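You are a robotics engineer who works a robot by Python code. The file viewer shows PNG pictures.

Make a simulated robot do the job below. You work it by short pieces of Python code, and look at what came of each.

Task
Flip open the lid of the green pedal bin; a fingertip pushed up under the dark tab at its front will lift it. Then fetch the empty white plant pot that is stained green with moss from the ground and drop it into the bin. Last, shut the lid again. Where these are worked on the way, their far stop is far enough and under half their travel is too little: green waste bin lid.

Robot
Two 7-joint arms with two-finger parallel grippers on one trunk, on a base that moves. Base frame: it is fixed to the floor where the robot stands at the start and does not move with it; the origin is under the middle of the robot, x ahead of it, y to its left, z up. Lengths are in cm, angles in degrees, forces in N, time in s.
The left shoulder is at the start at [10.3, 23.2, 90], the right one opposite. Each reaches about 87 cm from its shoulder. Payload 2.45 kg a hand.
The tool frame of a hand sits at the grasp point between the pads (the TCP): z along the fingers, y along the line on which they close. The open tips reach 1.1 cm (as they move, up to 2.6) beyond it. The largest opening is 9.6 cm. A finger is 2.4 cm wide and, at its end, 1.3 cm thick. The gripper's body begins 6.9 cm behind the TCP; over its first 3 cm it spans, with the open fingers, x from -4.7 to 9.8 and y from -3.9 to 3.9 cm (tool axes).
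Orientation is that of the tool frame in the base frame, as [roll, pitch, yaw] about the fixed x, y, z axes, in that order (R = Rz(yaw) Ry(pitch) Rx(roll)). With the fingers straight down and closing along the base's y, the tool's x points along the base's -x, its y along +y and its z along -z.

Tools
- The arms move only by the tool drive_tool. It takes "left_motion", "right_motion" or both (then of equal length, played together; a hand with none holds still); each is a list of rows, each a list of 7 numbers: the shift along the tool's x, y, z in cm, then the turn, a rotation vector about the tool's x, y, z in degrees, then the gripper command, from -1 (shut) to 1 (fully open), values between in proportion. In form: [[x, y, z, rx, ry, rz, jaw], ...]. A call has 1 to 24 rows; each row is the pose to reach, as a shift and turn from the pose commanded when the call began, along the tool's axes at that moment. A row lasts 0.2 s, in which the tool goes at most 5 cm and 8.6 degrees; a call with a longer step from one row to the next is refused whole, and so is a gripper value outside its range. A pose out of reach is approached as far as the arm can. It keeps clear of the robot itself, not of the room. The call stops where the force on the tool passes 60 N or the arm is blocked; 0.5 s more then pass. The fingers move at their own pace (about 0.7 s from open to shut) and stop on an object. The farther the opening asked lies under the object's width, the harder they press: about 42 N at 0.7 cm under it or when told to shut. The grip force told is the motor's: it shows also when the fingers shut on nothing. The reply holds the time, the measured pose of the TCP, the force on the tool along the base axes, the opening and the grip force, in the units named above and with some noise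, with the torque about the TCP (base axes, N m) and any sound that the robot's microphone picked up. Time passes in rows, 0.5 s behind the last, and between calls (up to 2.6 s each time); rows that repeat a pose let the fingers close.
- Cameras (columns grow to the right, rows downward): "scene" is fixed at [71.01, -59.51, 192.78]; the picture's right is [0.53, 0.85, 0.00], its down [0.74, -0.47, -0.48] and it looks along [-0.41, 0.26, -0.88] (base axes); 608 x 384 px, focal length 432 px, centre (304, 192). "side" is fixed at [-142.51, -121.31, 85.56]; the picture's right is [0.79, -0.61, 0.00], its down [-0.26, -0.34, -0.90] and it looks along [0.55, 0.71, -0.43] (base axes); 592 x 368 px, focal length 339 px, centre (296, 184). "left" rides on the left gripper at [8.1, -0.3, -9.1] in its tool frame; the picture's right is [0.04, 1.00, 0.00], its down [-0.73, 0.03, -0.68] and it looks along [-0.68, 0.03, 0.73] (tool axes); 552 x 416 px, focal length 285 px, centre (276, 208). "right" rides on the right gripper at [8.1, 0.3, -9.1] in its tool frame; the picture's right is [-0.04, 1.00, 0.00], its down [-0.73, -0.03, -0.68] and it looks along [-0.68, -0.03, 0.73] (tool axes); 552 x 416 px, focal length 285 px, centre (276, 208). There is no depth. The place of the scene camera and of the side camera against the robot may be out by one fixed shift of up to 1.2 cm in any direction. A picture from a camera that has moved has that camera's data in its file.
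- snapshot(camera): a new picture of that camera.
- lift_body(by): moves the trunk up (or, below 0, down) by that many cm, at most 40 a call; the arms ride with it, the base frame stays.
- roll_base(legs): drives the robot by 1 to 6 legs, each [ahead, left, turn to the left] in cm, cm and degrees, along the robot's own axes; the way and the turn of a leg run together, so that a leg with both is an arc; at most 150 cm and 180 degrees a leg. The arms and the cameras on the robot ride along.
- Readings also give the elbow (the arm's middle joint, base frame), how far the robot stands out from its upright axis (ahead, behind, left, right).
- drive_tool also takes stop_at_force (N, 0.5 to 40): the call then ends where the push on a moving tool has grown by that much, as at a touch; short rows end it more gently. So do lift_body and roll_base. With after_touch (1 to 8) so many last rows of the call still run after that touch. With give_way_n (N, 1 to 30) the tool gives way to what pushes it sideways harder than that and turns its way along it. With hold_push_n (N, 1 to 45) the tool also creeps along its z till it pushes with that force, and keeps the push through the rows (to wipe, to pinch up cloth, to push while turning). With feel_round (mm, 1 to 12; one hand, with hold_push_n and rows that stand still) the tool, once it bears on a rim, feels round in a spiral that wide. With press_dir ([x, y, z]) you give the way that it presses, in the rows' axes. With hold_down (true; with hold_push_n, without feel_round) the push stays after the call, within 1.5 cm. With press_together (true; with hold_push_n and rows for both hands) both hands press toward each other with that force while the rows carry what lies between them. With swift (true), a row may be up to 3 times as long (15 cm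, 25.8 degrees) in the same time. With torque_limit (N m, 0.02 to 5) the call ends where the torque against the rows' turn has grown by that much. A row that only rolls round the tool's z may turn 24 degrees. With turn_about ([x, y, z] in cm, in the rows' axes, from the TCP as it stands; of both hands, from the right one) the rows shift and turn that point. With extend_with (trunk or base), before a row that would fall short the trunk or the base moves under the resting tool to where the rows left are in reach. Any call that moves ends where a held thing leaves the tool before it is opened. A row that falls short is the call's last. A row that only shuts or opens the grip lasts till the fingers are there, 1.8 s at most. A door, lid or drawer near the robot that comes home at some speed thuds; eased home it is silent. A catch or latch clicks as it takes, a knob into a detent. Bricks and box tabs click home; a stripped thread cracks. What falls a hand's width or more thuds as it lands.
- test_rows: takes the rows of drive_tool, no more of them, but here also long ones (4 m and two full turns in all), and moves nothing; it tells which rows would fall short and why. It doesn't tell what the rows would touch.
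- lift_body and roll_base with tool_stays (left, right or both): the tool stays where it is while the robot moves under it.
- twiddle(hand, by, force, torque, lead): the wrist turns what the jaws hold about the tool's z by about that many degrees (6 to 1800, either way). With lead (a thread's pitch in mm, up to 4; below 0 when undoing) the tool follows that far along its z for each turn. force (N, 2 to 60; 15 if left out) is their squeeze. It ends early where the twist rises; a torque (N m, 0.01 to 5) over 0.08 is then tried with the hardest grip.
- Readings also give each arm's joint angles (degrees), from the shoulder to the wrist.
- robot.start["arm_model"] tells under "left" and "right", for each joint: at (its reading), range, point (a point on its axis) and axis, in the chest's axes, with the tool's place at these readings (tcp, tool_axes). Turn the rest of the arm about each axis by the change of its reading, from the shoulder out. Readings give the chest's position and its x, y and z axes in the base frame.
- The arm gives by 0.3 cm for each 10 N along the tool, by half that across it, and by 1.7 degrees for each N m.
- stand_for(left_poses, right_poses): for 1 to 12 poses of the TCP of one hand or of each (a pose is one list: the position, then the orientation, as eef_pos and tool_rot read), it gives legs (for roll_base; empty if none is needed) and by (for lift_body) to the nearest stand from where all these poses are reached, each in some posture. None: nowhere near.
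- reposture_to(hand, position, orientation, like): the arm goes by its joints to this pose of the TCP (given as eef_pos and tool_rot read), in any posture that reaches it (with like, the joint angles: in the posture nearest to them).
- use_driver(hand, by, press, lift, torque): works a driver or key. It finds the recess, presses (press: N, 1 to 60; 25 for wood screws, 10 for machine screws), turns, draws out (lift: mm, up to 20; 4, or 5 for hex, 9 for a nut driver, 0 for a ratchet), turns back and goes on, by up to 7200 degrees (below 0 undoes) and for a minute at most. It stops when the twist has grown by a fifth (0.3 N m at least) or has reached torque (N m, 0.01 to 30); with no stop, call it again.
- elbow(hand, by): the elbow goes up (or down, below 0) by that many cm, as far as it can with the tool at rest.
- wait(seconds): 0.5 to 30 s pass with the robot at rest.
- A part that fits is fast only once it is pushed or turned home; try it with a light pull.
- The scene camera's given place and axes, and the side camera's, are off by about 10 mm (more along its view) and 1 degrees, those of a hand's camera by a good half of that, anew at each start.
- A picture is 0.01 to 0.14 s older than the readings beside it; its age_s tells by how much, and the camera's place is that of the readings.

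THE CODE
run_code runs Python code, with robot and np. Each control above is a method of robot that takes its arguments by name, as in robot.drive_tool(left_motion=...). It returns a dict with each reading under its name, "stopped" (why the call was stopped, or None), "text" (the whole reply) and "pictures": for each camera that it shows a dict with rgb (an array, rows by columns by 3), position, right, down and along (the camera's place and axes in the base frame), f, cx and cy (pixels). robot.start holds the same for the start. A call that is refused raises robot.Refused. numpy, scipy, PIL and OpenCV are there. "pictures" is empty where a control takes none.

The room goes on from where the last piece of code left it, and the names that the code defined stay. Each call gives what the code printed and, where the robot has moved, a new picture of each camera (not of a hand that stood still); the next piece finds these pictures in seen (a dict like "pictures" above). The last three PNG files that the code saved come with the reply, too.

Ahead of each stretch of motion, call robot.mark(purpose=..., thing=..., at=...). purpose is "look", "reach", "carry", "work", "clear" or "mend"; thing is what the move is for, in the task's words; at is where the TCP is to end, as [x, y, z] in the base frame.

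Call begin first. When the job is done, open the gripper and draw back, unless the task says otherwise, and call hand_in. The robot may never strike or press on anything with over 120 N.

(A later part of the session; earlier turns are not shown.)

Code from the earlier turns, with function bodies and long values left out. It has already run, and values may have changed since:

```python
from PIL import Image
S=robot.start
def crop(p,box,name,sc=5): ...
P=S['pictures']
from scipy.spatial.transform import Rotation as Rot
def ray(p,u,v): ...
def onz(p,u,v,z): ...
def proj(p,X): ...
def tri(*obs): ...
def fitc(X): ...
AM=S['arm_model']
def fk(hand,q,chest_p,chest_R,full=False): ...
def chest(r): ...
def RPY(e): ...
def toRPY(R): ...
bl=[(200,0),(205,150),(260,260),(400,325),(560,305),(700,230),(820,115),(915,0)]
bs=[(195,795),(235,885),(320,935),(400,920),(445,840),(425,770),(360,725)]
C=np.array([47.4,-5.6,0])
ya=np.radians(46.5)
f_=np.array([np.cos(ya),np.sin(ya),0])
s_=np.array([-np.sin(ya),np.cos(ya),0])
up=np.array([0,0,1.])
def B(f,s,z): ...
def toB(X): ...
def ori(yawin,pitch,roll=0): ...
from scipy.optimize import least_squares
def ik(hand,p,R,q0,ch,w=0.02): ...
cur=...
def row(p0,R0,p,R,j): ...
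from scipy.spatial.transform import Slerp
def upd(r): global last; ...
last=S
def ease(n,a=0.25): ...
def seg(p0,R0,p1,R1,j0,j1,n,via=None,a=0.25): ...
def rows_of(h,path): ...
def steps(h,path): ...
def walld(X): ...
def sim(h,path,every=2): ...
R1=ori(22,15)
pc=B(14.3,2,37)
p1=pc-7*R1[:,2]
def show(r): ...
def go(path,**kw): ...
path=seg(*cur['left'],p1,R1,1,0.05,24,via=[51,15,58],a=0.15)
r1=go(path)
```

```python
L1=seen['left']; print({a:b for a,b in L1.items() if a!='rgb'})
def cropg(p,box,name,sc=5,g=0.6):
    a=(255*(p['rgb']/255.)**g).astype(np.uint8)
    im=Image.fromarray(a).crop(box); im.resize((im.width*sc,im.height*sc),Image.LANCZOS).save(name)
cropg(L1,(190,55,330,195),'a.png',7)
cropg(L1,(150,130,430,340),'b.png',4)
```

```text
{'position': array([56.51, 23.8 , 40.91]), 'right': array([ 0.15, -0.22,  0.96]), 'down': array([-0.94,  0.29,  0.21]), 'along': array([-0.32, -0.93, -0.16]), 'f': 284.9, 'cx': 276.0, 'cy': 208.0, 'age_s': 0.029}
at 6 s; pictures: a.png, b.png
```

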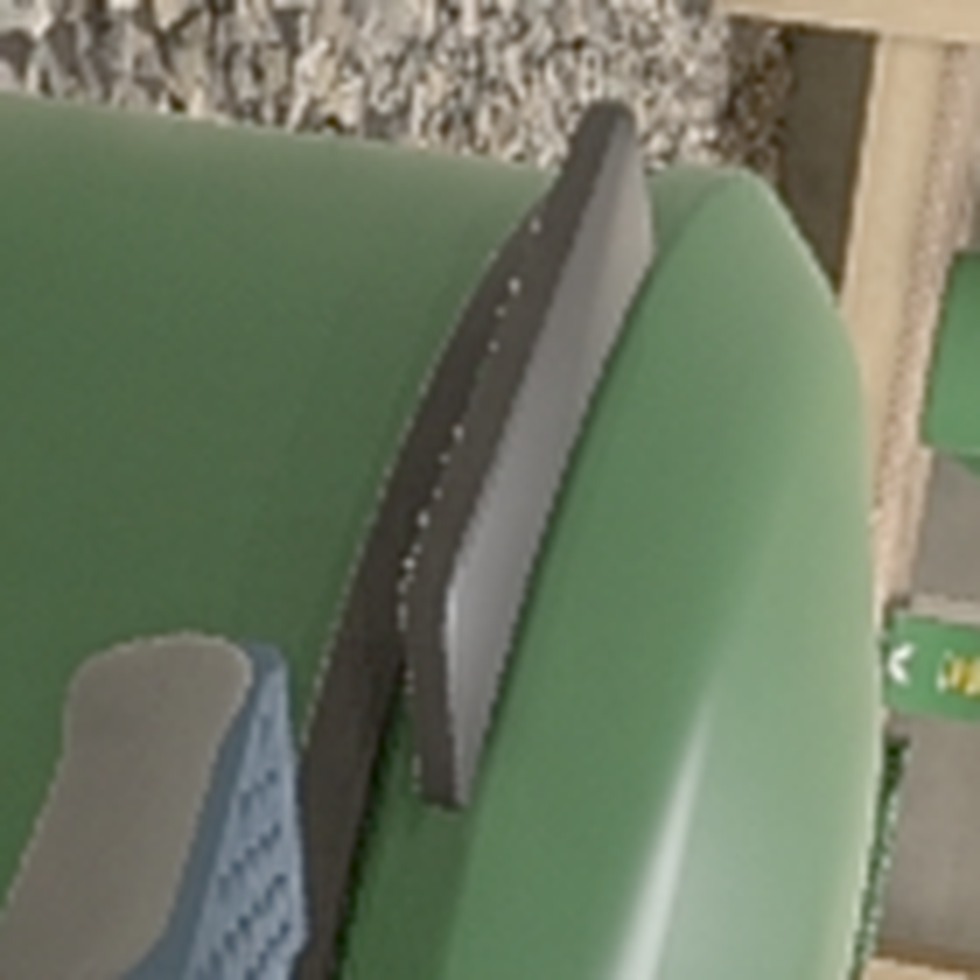

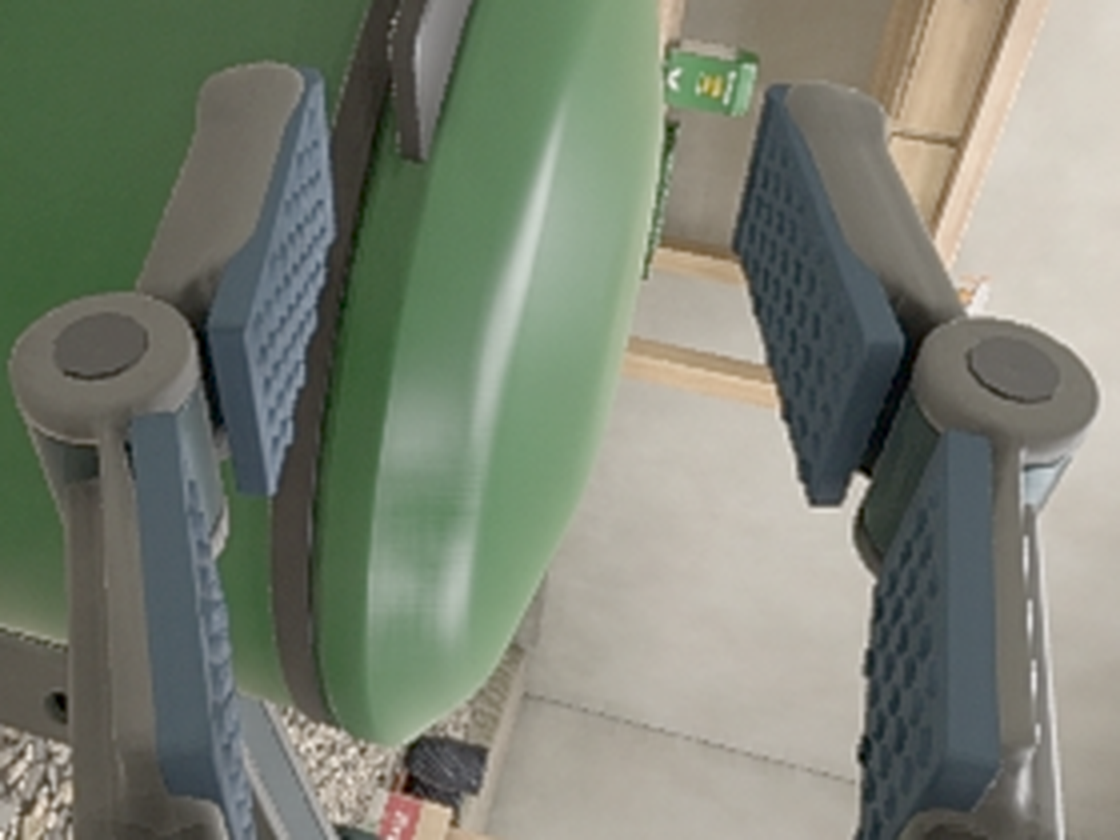

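```python
a7=lambda u,v:(L1,190+u/7,55+v/7)
for nm,o in dict(A=[a7(630,105),(P['left'],70+752/5,507/5),(P['right'],270+695/5,670/5)],
                 B=[a7(447,600),(P['left'],70+862/5,385/5),(P['right'],270+848/5,545/5)],
                 A0=[a7(657,250),(P['left'],70+700/5,483/5),(P['right'],270+652/5,650/5)],
                 B0=[a7(463,805),(P['left'],70+826/5,340/5),(P['right'],270+832/5,512/5)]).items():
    X,e=tri(*o);X2,e2=tri(*o[:2]);print(nm,X,toB(X),np.round(e,2),'|',X2,toB(X2),np.round(e2,2))
# finger pad corners in tool frame, predicted
p0,R0=cur['left']
b4=lambda u,v:(150+u/4,130+v/4)
for nm,uv,y in (('low tip out',b4(318,72),-2.52),('low tip in',b4(335,215),-2.52),('low rear out',b4(245,328),-2.52),('low rear in',b4(275,492),-2.52),('up tip out',b4(770,88),2.52),('up tip in',b4(735,245),2.52),('up rear out',b4(868,345),2.52),('up rear in',b4(810,503),2.52)):
    o,d=ray(L1,*uv);o=R0.T@(o-p0);d=R0.T@d
    print(nm,o+d*(y-o[1])/d[1])
```

```text
A [59.2   2.36 35.93] [13.9  -3.08 35.93] [0.03 0.36 0.39] | [59.01  2.45 35.88] [13.83 -2.88 35.88] [0.16 0.16]
B [54.39  6.9  35.84] [13.88  3.53 35.84] [0.23 0.48 0.27] | [54.27  7.03 35.89] [13.89  3.71 35.89] [0.34 0.34]
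A0 [58.15  0.37 36.04] [11.74 -3.69 36.04] [0.16 0.27 0.42] | [57.95  0.48 35.99] [11.67 -3.47 35.99] [0.05 0.05]
B0 [52.7   5.7  36.04] [11.85  3.94 36.04] [0.11 0.4  0.52] | [52.46  5.79 36.  ] [11.74  4.17 36.  ] [0.15 0.15]
low tip out [-0.26 -2.52  4.41]
low tip in [-3.09 -2.52  4.9 ]
low rear out [ 0.23 -2.52 -1.16]
low rear in [-2.5  -2.52 -1.01]
up tip out [2.08 2.52 0.49]
up tip in [0.12 2.52 0.48]
up rear out [ 2.32  2.52 -3.34]
up rear in [ 0.46  2.52 -3.3 ]
at 6 s; pictures: none, as the robot has not moved
```

```python
for z in (34.5,35,35.5):
    print(z,toB(onz(P['right'],270+243/5,178/5,z)),toB(onz(P['right'],270+400/5,3/5,z)),toB(onz(P['right'],270+222/5,150/5,z)))
for u,v in ((522,298),(622,300),(517,357),(612,358)):
    o,d=ray(P['side'],360+u/8,80+v/8); t=(-12.8-(o-C)@f_)/(d@f_); print(toB(o+t*d))
R2=ori(17,9); p2=B(12.65,1.2,33.75)-R2@np.array([-1.15,-2.5,2.0])
print(p2,toB(p2))
path=seg(*cur['left'],p2,R2,0.05,0.05,6,via=B(15.6,7.0,36.3))
for p,R,j in path:
    print([toB(p+R@np.array(x)) for x in ([-1.15,-2.5,2.0],[-1.15,-2.5,-0.5],[-4.7,0,-6.9])], [round(float(np.hypot(*toB(p+R@np.array(x))[:2])),2) for x in ([-1.15,-2.5,2.0],[-1.5,-2.5,-3],[-4.7,0,-6.9])])
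sim('left',path)
print(robot.test_rows(left_motion=rows_of('left',path))['text'])
```

```text
34.5 [-11.99  -3.62  34.5 ] [-11.82   2.79  34.5 ] [-13.1   -3.53  34.5 ]
35 [-12.11  -3.59  35.  ] [-11.94   2.76  35.  ] [-13.2   -3.49  35.  ]
35.5 [-12.23  -3.56  35.5 ] [-12.05   2.74  35.5 ] [-13.31  -3.46  35.5 ]
[-12.8    3.37  34.86]
[-12.8   -3.68  34.9 ]
[-12.8    3.02  30.46]
[-12.8   -3.72  30.58]
[55.46  6.35 36.53] [14.21  2.38 36.53]
[array([15.03,  7.2 , 35.4 ]), array([15.92,  9.45, 36.03]), array([14.69, 15.93, 40.06])] [16.66, 20.29, 21.67]
[array([14.52,  6.33, 34.67]), array([15.38,  8.61, 35.24]), array([14.05, 15.15, 39.15])] [15.84, 19.34, 20.66]
[array([14.01,  5.21, 34.14]), array([14.82,  7.52, 34.66]), array([13.41, 14.11, 38.45])] [14.94, 18.26, 19.46]
[array([13.48,  3.85, 33.82]), array([14.27,  6.18, 34.29]), array([12.76, 12.82, 37.96])] [14.02, 17.05, 18.08]
[array([12.96,  2.25, 33.71]), array([13.7 ,  4.6 , 34.14]), array([12.1 , 11.28, 37.68])] [13.15, 15.78, 16.54]
[array([12.65,  1.2 , 33.75]), array([13.37,  3.56, 34.14]), array([11.71, 10.27, 37.61])] [12.71, 15.02, 15.58]
0 [53.03 11.94 38.32] [  74.   36. -116.   67. -133.  -43.  102.] 0.0 elb [32. 41. 70.] wr [45. 30. 43.] cam [58. 24. 40.] wall 9.0 21.0
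2 [53.64  9.95 37.  ] [  70.   32. -113.   62. -131.  -45.  100.] 0.0 elb [32. 39. 68.] wr [44. 28. 41.] cam [59. 22. 39.] wall 10.0 21.0
4 [54.95  7.26 36.52] [  68.   27. -111.   56. -129.  -46.  100.] 0.0 elb [32. 36. 66.] wr [45. 25. 40.] cam [59. 19. 38.] wall 10.0 22.0
5 [55.46  6.35 36.53] [  68.   26. -110.   55. -129.  -46.   99.] 0.0 elb [32. 36. 66.] wr [45. 24. 40.] cam [60. 18. 38.] wall 10.0 22.0
every row is in reach
at 6 s; pictures: scene, side
```

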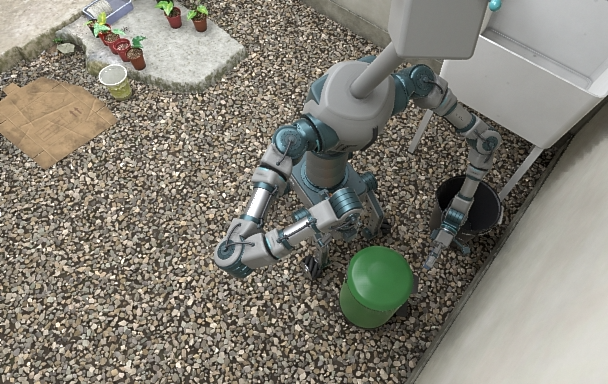

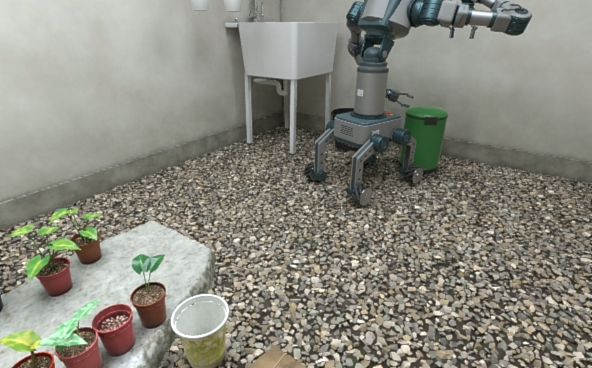

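```python
robot.mark(purpose='reach',thing='dark tab of the green pedal bin lid',at=[float(x) for x in p2])
r2=go(path)
```

```text
stopped None
time 7.5
left_eef_pos [55.43, 6.39, 36.64]
left_tool_rot [98.8, -0.4, 29.6]
left_ft_force [0.2, 0.0, 1.1]
left_torque [0.01, 0.01, -0.04]
left_finger_gap 5.04
left_grip_force 0.0
left_joint angles [67.6, 27.0, -109.5, 57.6, -128.0, -45.3, 97.2]
left_elbow [31.6, 36.12, 66.13]
right_eef_pos [38.46, -23.65, 79.3]
robot x, y, heading [0.06, -0.14, -0.2]
chest position [8.98, -0.03, 90.76]
trunk travel left (down, up) [-7.5, 49.2]
stands out [59.6, 30.9, 43.9, 58.6]
>> left joints allow a turn about the tool's z of: [280.0, -80.0]
at 7 s; pictures: scene, left, side
```

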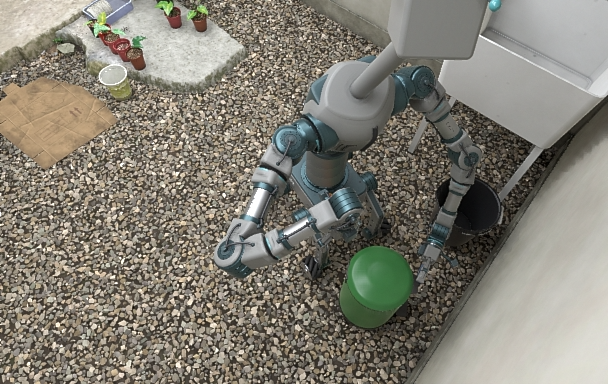

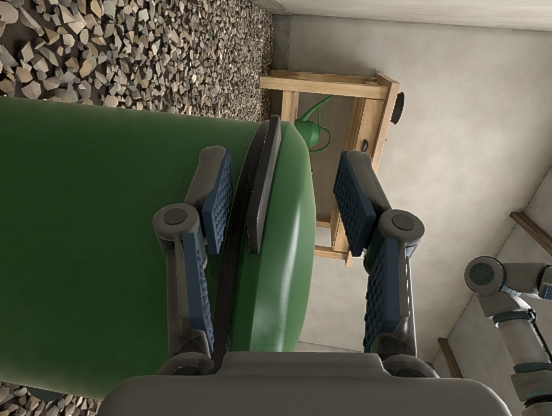

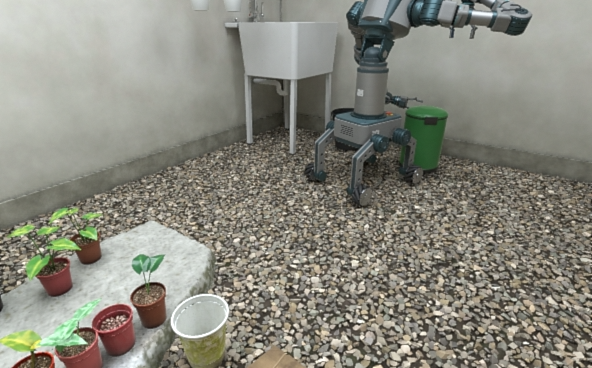

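```python
L2=seen['left']
cropg(L2,(170,100,390,280),'a.png',5)
def fixcam(p,R):
    q=dict(p); q['position']=np.array(p['position'])+R@np.array([-0.1,-0.4,0]); return q
L1c=fixcam(L1,RPY(r1['left_tool_rot'])); L2c=fixcam(L2,RPY(r2['left_tool_rot'])); L0c=fixcam(P['left'],RPY(S['left_tool_rot']))
p0,R0=cur['left']
for nm,o in dict(A=[(L1c,190+630/7,55+105/7),(L0c,70+752/5,507/5)],B=[(L1c,190+447/7,55+600/7),(L0c,70+862/5,385/5)],B0=[(L1c,190+463/7,55+805/7),(L0c,70+826/5,340/5)]).items():
    X,e=tri(*o);print(nm,toB(X),np.round(e,2),'tool',R0.T@(X-p0),'pix',(proj(L2c,X)-[170,100])*5)
```

```text
A [13.55 -3.28 35.44] [0.02 0.02] tool [ 1.01 -0.33  5.77] pix [547.98  77.91]
B [13.62  3.43 35.45] [0.13 0.13] tool [-0.88 -1.28 -0.59] pix [431.9  615.65]
B0 [11.46  3.91 35.58] [0.08 0.08] tool [-3.08 -1.12 -0.45] pix [451.31 765.64]
at 7 s; pictures: a.png
```

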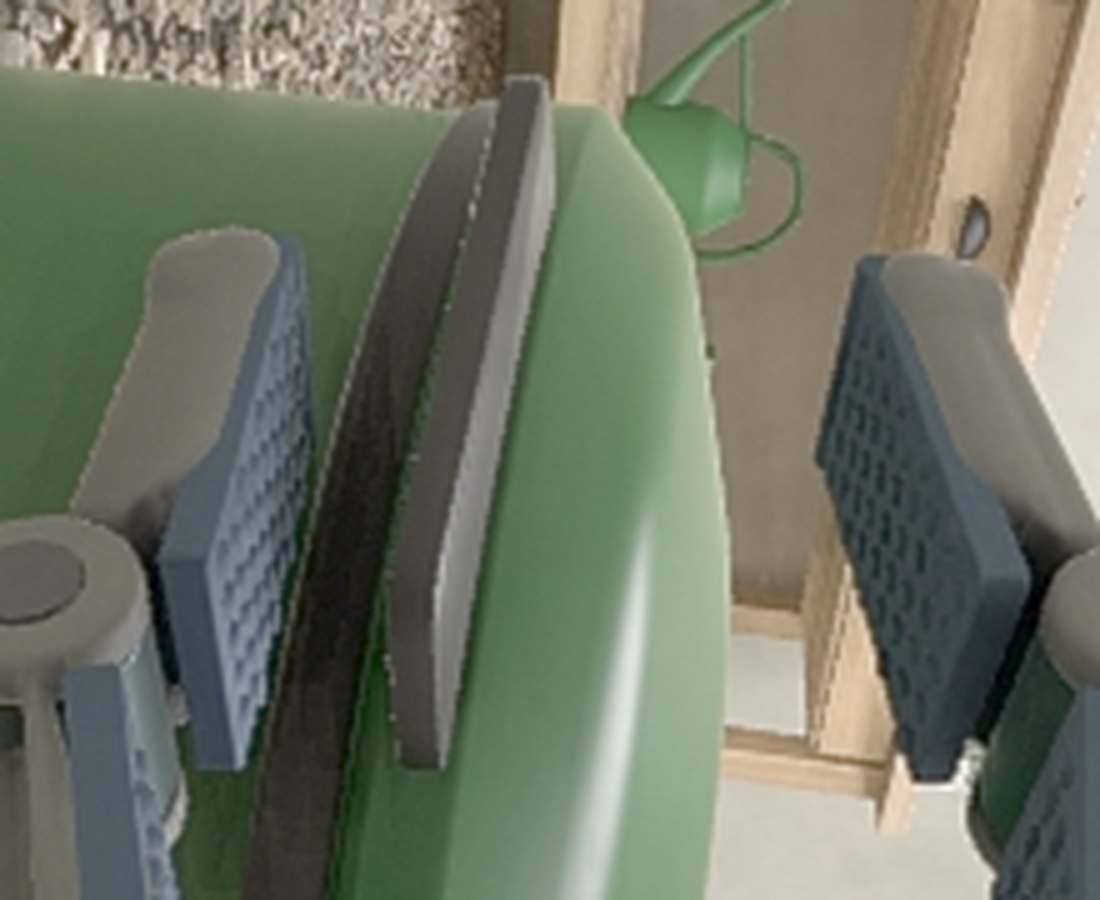

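```python
H=B(-12.3,0,34.8)
TIP=np.array([-1.15,-2.5,2.0])
def lidpose(th,rho,sig,nu,yawin,pitch,tip=None,H_=None):
    Rt=Rot.from_rotvec(-s_*np.radians(th)).as_matrix()
    R=Rt@ori(yawin,pitch)
    X=(H if H_ is None else H_)+Rt@(rho*f_+sig*s_+nu*up)
    return X-R@(TIP if tip is None else tip),R
def openpose(th):
    rho=np.interp(th,[-2.7,0,10],[24.95,24.7,24.75]); sig=np.interp(th,[0,10,70],[1.2,1.0,-1.0])
    yawin=np.interp(th,[0,35],[17,9]); pitch=np.interp(th,[0,15,95],[9,6,-25])
    return lidpose(th,rho,sig,0.2,yawin,pitch)
print(openpose(-2.7)[0],cur['left'][0])
full=[(*openpose(t),0.05) for t in np.linspace(-1,112,23)]
sim('left',full)
print(robot.test_rows(left_motion=rows_of('left',full))['text'])
```

```text
[55.53  6.43 36.53] [55.43  6.39 36.64]
0 [55.38  6.27 37.32] [  68.   27. -110.   57. -128.  -45.   99.] 0.0 elb [32. 36. 67.] wr [45. 24. 40.] cam [60. 18. 38.] wall 10.0 22.0
2 [54.77  5.56 41.93] [  67.   35. -101.   76. -123.  -33.   78.] 0.0 elb [30. 41. 68.] wr [44. 23. 45.] cam [58. 18. 45.] wall 11.0 24.0
4 [53.72  4.26 46.26] [  60.   39.  -89.   88. -116.  -24.   55.] 0.0 elb [27. 43. 67.] wr [42. 21. 49.] cam [57. 16. 51.] wall 14.0 26.0
6 [52.15  2.45 50.19] [  51.   40.  -76.   97. -111.  -18.   32.] 0.0 elb [24. 43. 65.] wr [40. 19. 52.] cam [54. 14. 56.] wall 17.0 29.0
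8 [50.19  0.17 53.65] [  42.   38.  -64.  104. -108.  -10.   12.] 0.0 elb [21. 42. 63.] wr [38. 17. 55.] cam [51. 11. 60.] wall 20.0 31.0
10 [47.9  -2.51 56.55] [  32.   32.  -52.  110. -115.    2.    1.] 0.0 elb [16. 39. 60.] wr [36. 14. 57.] cam [48.  8. 64.] wall 24.0 34.0
12 [45.32 -5.52 58.8 ] [  27.   26.  -47.  115. -126.   11.   -3.] 0.0 elb [14. 37. 59.] wr [34. 12. 60.] cam [45.  4. 68.] wall 28.0 36.0
14 [42.5  -8.75 60.32] [  25.   22.  -48.  119. -136.   17.   -7.] 0.0 elb [13. 34. 58.] wr [33.  9. 61.] cam [42. -0. 70.] wall 33.0 38.0
16 [ 39.33 -11.91  61.09] [  24.   18.  -50.  121. -145.   24.  -11.] 0.0 elb [12. 32. 57.] wr [30.  7. 63.] cam [38. -4. 71.] wall 38.0 41.0
18 [ 36.14 -15.12  61.08] [  23.   15.  -54.  123. -154.   30.  -15.] 0.0 elb [12. 30. 56.] wr [28.  4. 64.] cam [34. -9. 72.] wall 43.0 44.0
20 [ 32.96 -18.42  60.26] [  18.    8.  -57.  122. -164.   36.  -23.] 0.0 elb [ 8. 26. 56.] wr [25.  0. 65.] cam [ 29. -13.  72.] wall 48.0 49.0
22 [ 29.91 -21.63  58.61] [  -3.   -9.  -48.  119. -164.   42.  -60.] 0.0 elb [-3. 16. 59.] wr [21. -4. 65.] cam [ 25. -18.  70.] wall 54.0 53.0
every row is in reach
at 7 s; pictures: scene, side
```

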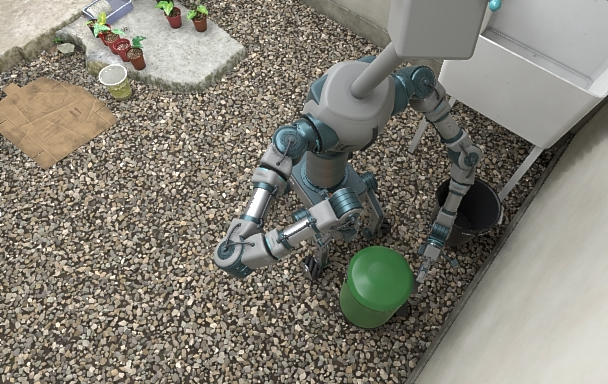

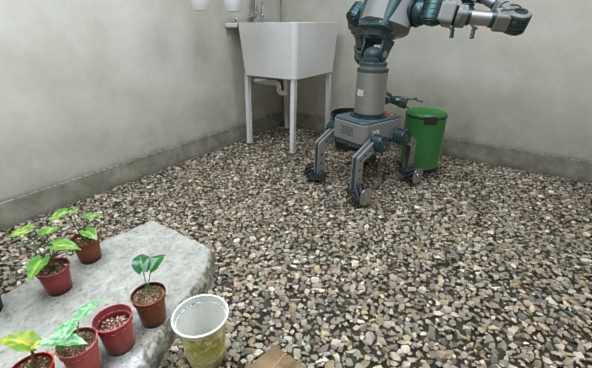

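```python
ths=[-1.3,0.5,3.5,8,13.5,19.5,25.5,31.5,37,41.5,45]
path=[(*openpose(t),0.05) for t in ths]
print(steps('left',path))
robot.mark(purpose='work',thing='green waste bin lid',at=[float(x) for x in openpose(100)[0]])
r3=go(path)
L3=fixcam(seen['left'],cur['left'][1])
cropg(L3,(170,100,390,280),'a.png',5)
```

```text
[np.float64(2.7063448534166876), np.float64(6.180779478280725)]
stopped None
time 10.8
left_eef_pos [49.15, -1.11, 54.98]
left_tool_rot [93.2, -44.3, 34.3]
left_ft_force [0.0, 1.1, -0.3]
left_torque [-0.01, 0.01, 0.02]
left_finger_gap 5.14
left_grip_force 0.2
left_joint angles [35.4, 34.9, -56.2, 108.7, -102.8, -3.7, -3.1]
left_elbow [17.73, 40.64, 61.2]
right_eef_pos [38.46, -23.67, 79.3]
robot x, y, heading [0.06, -0.14, -0.2]
chest position [8.97, -0.04, 90.68]
trunk travel left (down, up) [-7.5, 49.2]
stands out [53.3, 30.9, 48.4, 58.6]
>> left joints allow a turn about the tool's z of: [230.0, -180.0]
at 11 s; pictures: scene, left, side, a.png
```

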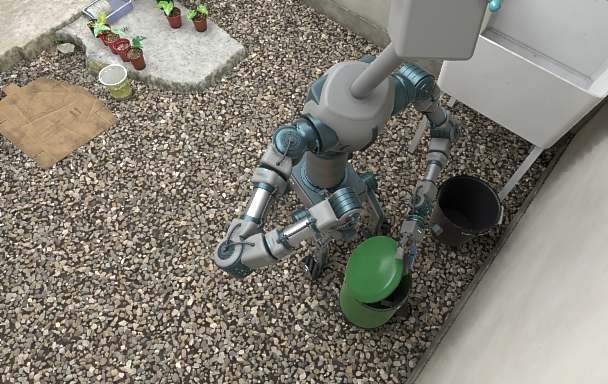

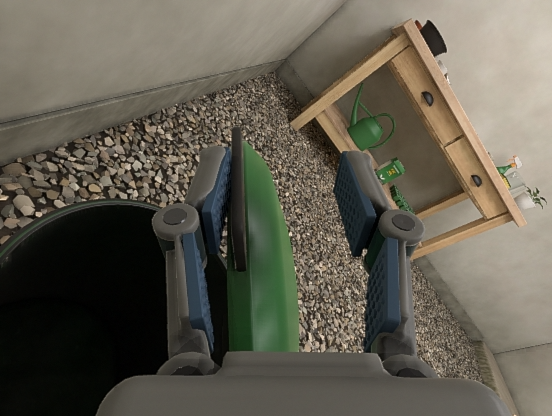

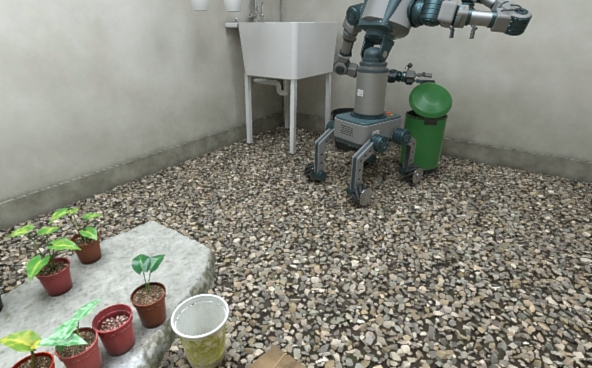

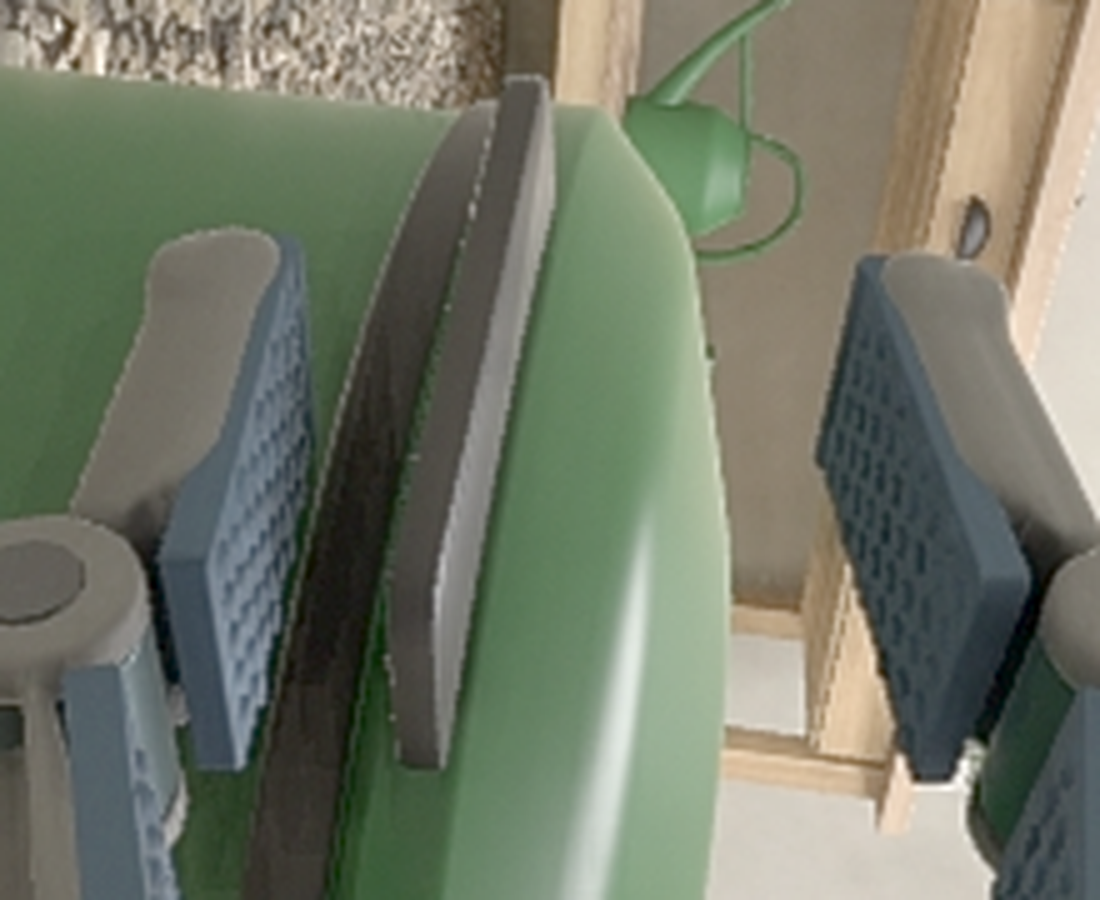

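```python
L3=fixcam(seen['left'],cur['left'][1])
cropg(L3,(170,110,390,290),'a.png',5)
TA=np.array([13.55,-3.28,35.44]);TB=np.array([13.62,3.43,35.45]);TB0=np.array([11.46,3.91,35.58])
def lidpt(Xb,th,H_=None):
    H_=H if H_ is None else H_
    return H_+Rot.from_rotvec(-s_*np.radians(th)).as_matrix()@(B(*Xb)-H_)
for th in (44,45,46):
    print(th,[(proj(L3,lidpt(X,th))-[170,110])*5 for X in (TA,TB,TB0)])
```

```text
44 [array([313.06,  97.47]), array([309.51, 619.74]), array([344.83, 800.55])]
45 [array([355.53,  97.67]), array([368.17, 617.67]), array([392.45, 798.37])]
46 [array([397.72,  98.48]), array([426.27, 616.17]), array([439.66, 796.57])]
at 11 s; pictures: a.png
```

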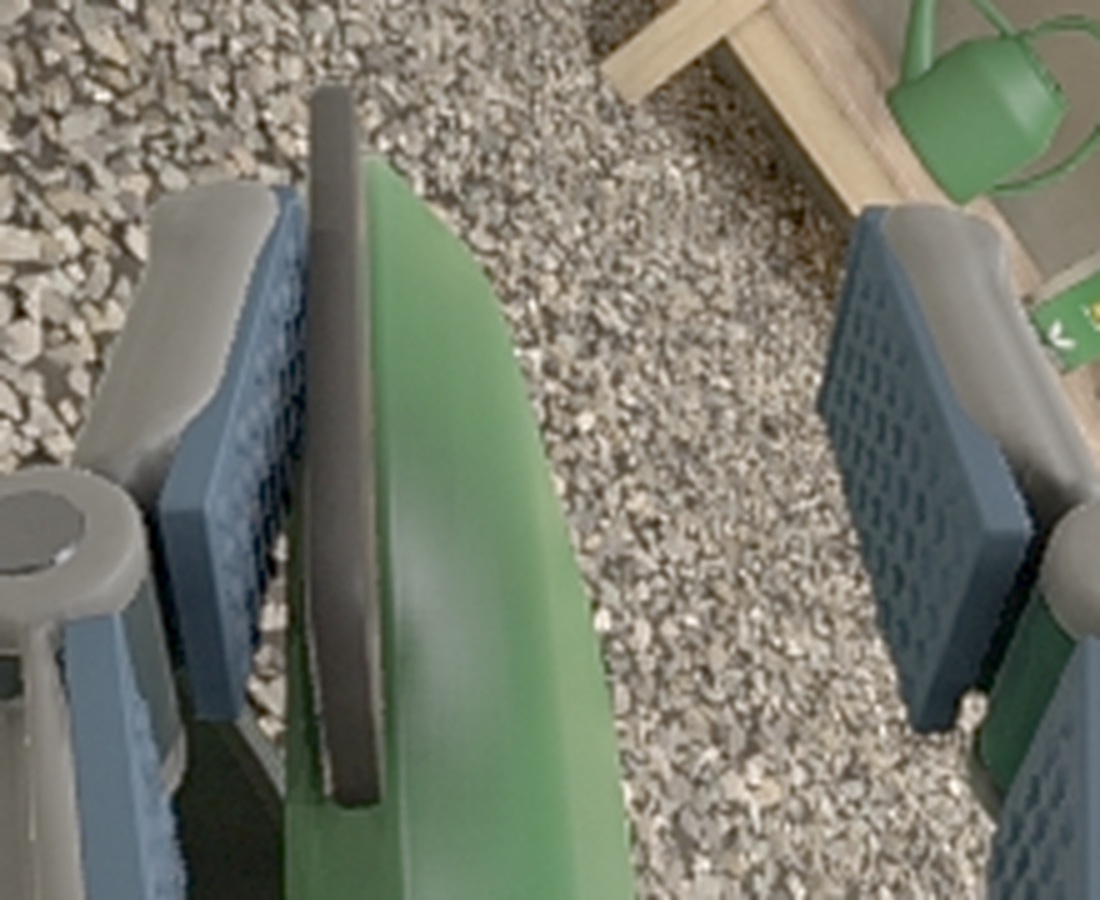

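```python
ths=[48.5,53.5,59.5,65.5,71,76,79.5,82]
path=[(*openpose(t),0.05) for t in ths]
r4=go(path)
L4=fixcam(r4['pictures']['left'],cur['left'][1])
cropg(L4,(170,110,390,290),'a.png',5)
for th in (81,82,83):
    print(th,[(proj(L4,lidpt(X,th))-[170,110])*5 for X in (TA,TB,TB0)])
```

```text
stopped None
time 13.5
left_eef_pos [39.06, -11.98, 61.28]
left_tool_rot [117.2, -78.1, -1.7]
left_ft_force [0.4, 1.1, 2.2]
left_torque [0.02, -0.01, 0.02]
left_finger_gap 5.07
left_grip_force 0.1
left_joint angles [20.2, 16.1, -47.0, 123.1, -140.5, 27.3, -18.9]
left_elbow [10.15, 30.53, 56.27]
right_eef_pos [38.45, -23.68, 79.3]
robot x, y, heading [0.06, -0.14, -0.2]
chest position [8.88, -0.19, 90.7]
trunk travel left (down, up) [-7.5, 49.2]
stands out [43.6, 31.0, 37.8, 58.6]
>> left joints allow a turn about the tool's z of: [180.0, -110.0]
Traceback (most recent call last):
  File "code16", line 5, in <module>
    L4=fixcam(r4['pictures']['left'],cur['left'][1])
              ~~~~~~~~~~~~~~^^^^^^^^
KeyError: 'left'
at 13 s; pictures: scene, left, side
```

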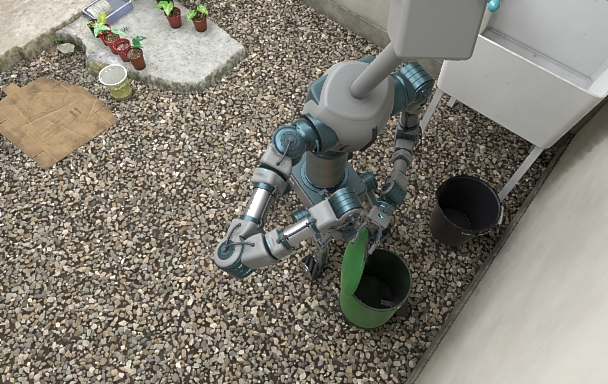

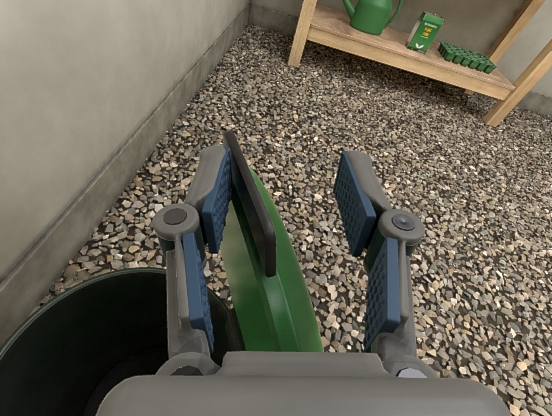

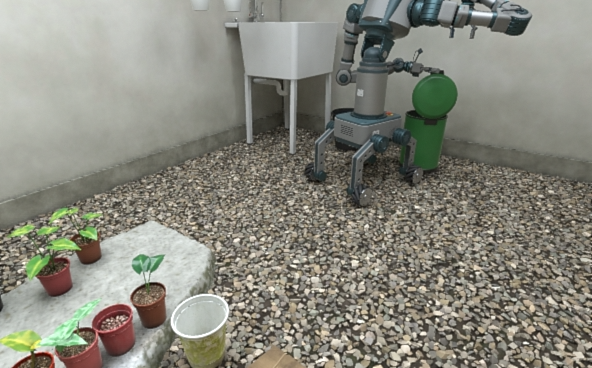

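```python
L4=fixcam(seen['left'],cur['left'][1])
cropg(L4,(170,110,390,290),'a.png',5)
for th in (81,82,83):
    print(th,[(proj(L4,lidpt(X,th))-[170,110])*5 for X in (TA,TB,TB0)])
cropg(seen['scene'],(320,210,440,340),'b.png',7,0.5)
cropg(seen['side'],(380,40,480,190),'c.png',6,0.7)
```

```text
81 [array([241.21, 169.02]), array([434.7 , 702.92]), array([458.95, 868.48])]
82 [array([283.74, 163.34]), array([489.66, 688.94]), array([503.32, 855.68])]
83 [array([325.52, 158.36]), array([543.2 , 675.82]), array([546.73, 843.49])]
at 13 s; pictures: a.png, b.png, c.png
```

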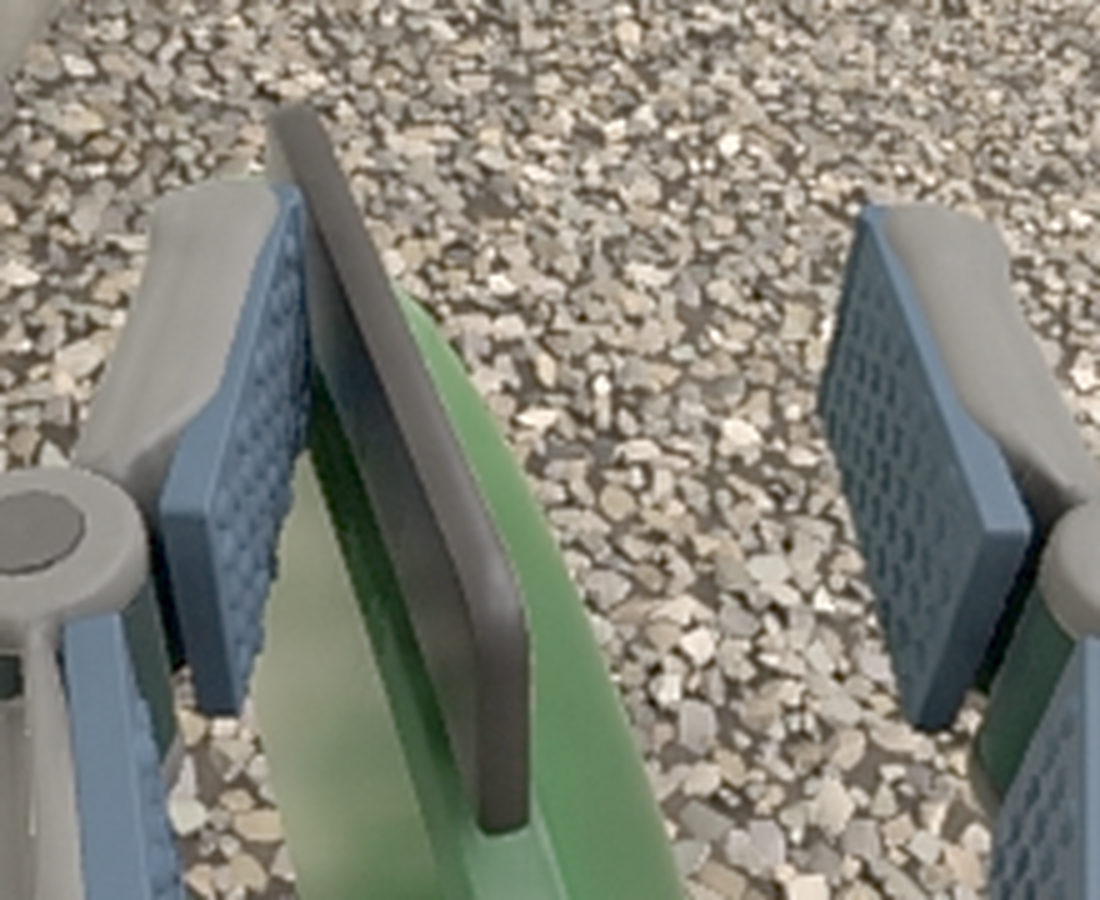

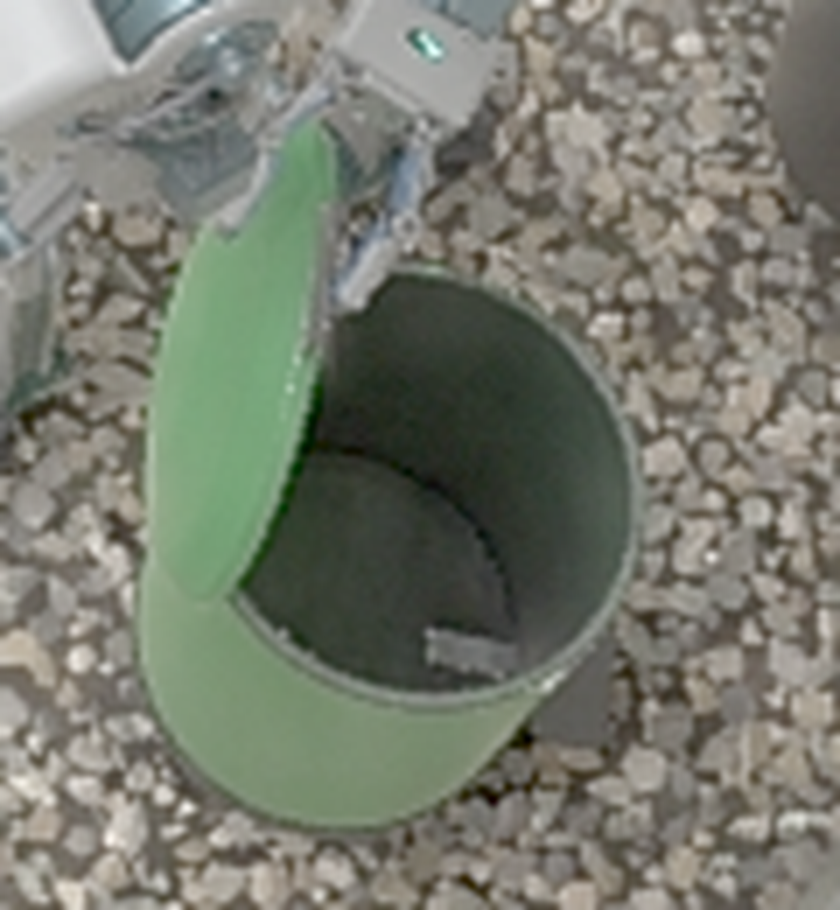

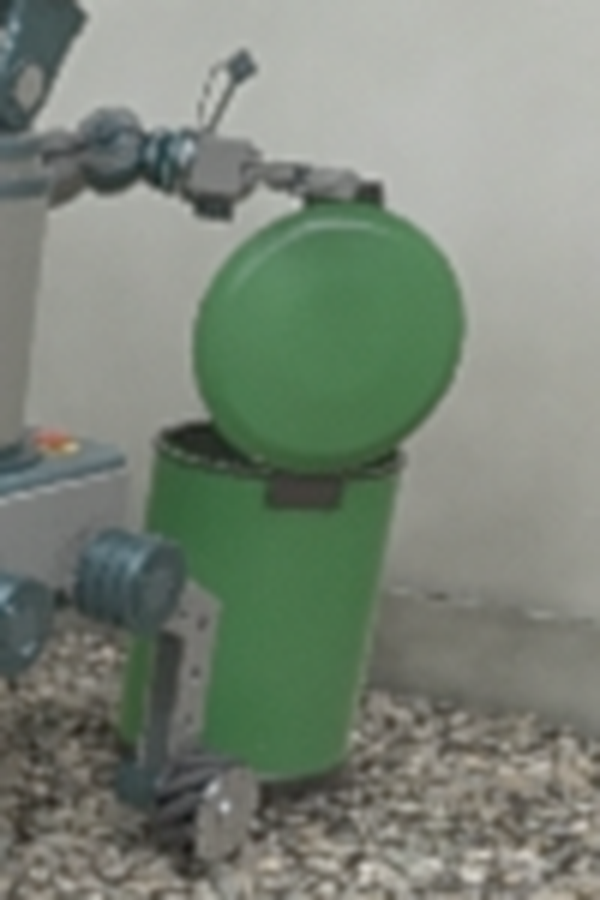

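```python
obs=[(L3,[(350,88),(375,630),(381,803)],45),(L4,[(310,108),(522,610),(527,828)],82)]
def res(x):
    Hh=B(x[0],0,x[1]);out=[]
    for k,(L,pts,_) in enumerate(obs):
        for X,uv,w in zip((TA,TB,TB0),pts,(1,0.3,1)):
            out+=list(w*((proj(L,lidpt(X,x[2+k],Hh)+s_*x[4+k])-[170,110])*5-uv))
    return np.r_[out,10*(x[0]+12.5),10*(x[1]-34.8),20*x[4],20*x[5]]
s=least_squares(res,[-12.3,34.8,45,82,0,0]);print(s.x,s.fun)
H2=B(s.x[0],0,s.x[1])
print(toB(lidpt(TB0,s.x[3],H2))-toB(lidpt(TB0,82.5)))
```

```text
[-12.54  35.22  44.74  82.77   0.25   0.02] [-2.42 -5.11 -5.23 -3.39  4.15  2.82 -6.07  5.55  0.97  9.62  5.01 -6.88
 -0.4   4.15  4.91  0.44]
[0.09 0.   0.61]
at 13 s; pictures: none, as the robot has not moved
```

```python
def openpose2(th):
    pitch=np.interp(th,[0,15,95,115],[9,6,-25,-32])
    return lidpose(th,25.15,-1.0,-0.2,9,pitch,H_=H2)
print(openpose2(82.7)[0],cur['left'][0])
ths=[84,86,88,90,92,94,96,98]
path=[(*openpose2(t),0.05) for t in ths]
r5=go(path,stop_at_force=2.5)
```

```text
[ 39.   -12.23  61.9 ] [ 39.06 -11.98  61.28]
stopped stopped in row 8 (left hand): the force on the tool changed by as much as was asked; the commanded pose now lies on the row's line, as far along as the tool got
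time 16.9
left_eef_pos [34.85, -16.48, 61.79]
left_tool_rot [-173.9, -79.1, -74.0]
left_ft_force [0.5, 1.3, 0.8]
left_torque [0.02, -0.04, 0.06]
left_finger_gap 5.14
left_grip_force 1.2
left_joint angles [18.8, 9.8, -52.5, 125.1, -155.3, 37.4, -22.4]
left_elbow [9.13, 26.69, 55.7]
right_eef_pos [38.45, -23.67, 79.3]
robot x, y, heading [0.06, -0.14, -0.2]
chest position [8.87, -0.19, 90.71]
trunk travel left (down, up) [-7.5, 49.2]
stands out [43.3, 31.0, 34.5, 58.6]
>> left joints allow a turn about the tool's z of: [160.0, -80.0]
at 17 s; pictures: scene, left, side
```

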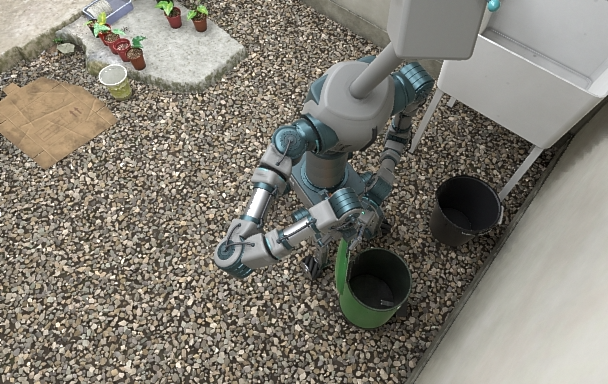

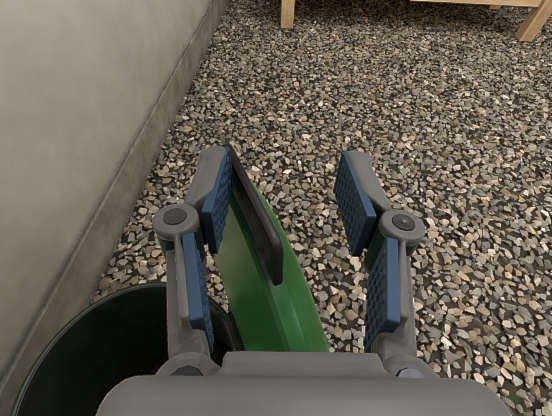

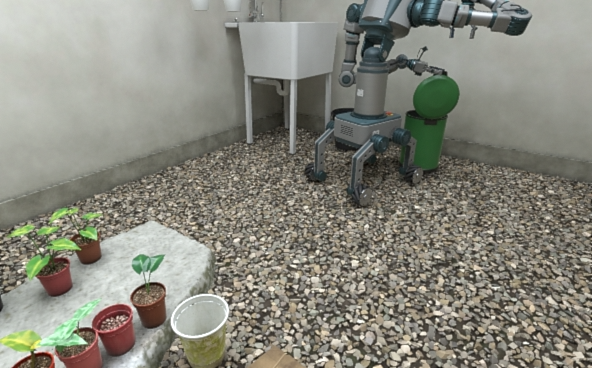

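```python
L5=fixcam(seen['left'],cur['left'][1])
cropg(L5,(170,110,390,290),'a.png',5)
for th in (94,95,96,97):
    print(th,[(proj(L5,lidpt(X,th,H2))-[170,110])*5 for X in (TA,TB,TB0)])
def pair(p,q,box,name,sc,g=0.6):
    ims=[Image.fromarray((255*(x['rgb']/255.)**g).astype(np.uint8)).crop(box) for x in (p,q)]
    w,h=ims[0].size; im=Image.new('RGB',(2*w,h)); im.paste(ims[0],(0,0)); im.paste(ims[1],(w,0))
    im.resize((2*w*sc,h*sc),Image.LANCZOS).save(name)
pair(P['side'],seen['side'],(390,60,470,180),'b.png',7)
pair(P['scene'],seen['scene'],(325,225,425,335),'c.png',6)
import cv2
def edge_cols(p,rows,c0,c1):
    a=p['rgb'].astype(float); g=a[...,1]-(a[...,0]+a[...,2])/2
    return [round(float(np.clip(g[r,c0:c1]/np.median(g[r,c0:c0+4]),0,1).sum()+c0),2) for r in rows]
print(edge_cols(P['side'],range(128,165,6),432,452)); print(edge_cols(seen['side'],range(128,165,6),432,452))
```

```text
94 [array([195.72, 200.83]), array([440.66, 738.69]), array([466.55, 895.93])]
95 [array([238.67, 192.1 ]), array([494.44, 719.99]), array([509.88, 879.18])]
96 [array([280.79, 184.13]), array([546.69, 702.27]), array([552.17, 863.13])]
97 [array([322.05, 176.93]), array([597.39, 685.55]), array([593.39, 847.79])]
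[445.17, 444.03, 443.21, 442.05, 441.24, 439.97, 438.91]
[445.19, 444.34, 443.29, 442.23, 441.02, 439.8, 438.75]
at 17 s; pictures: a.png, b.png, c.png
```

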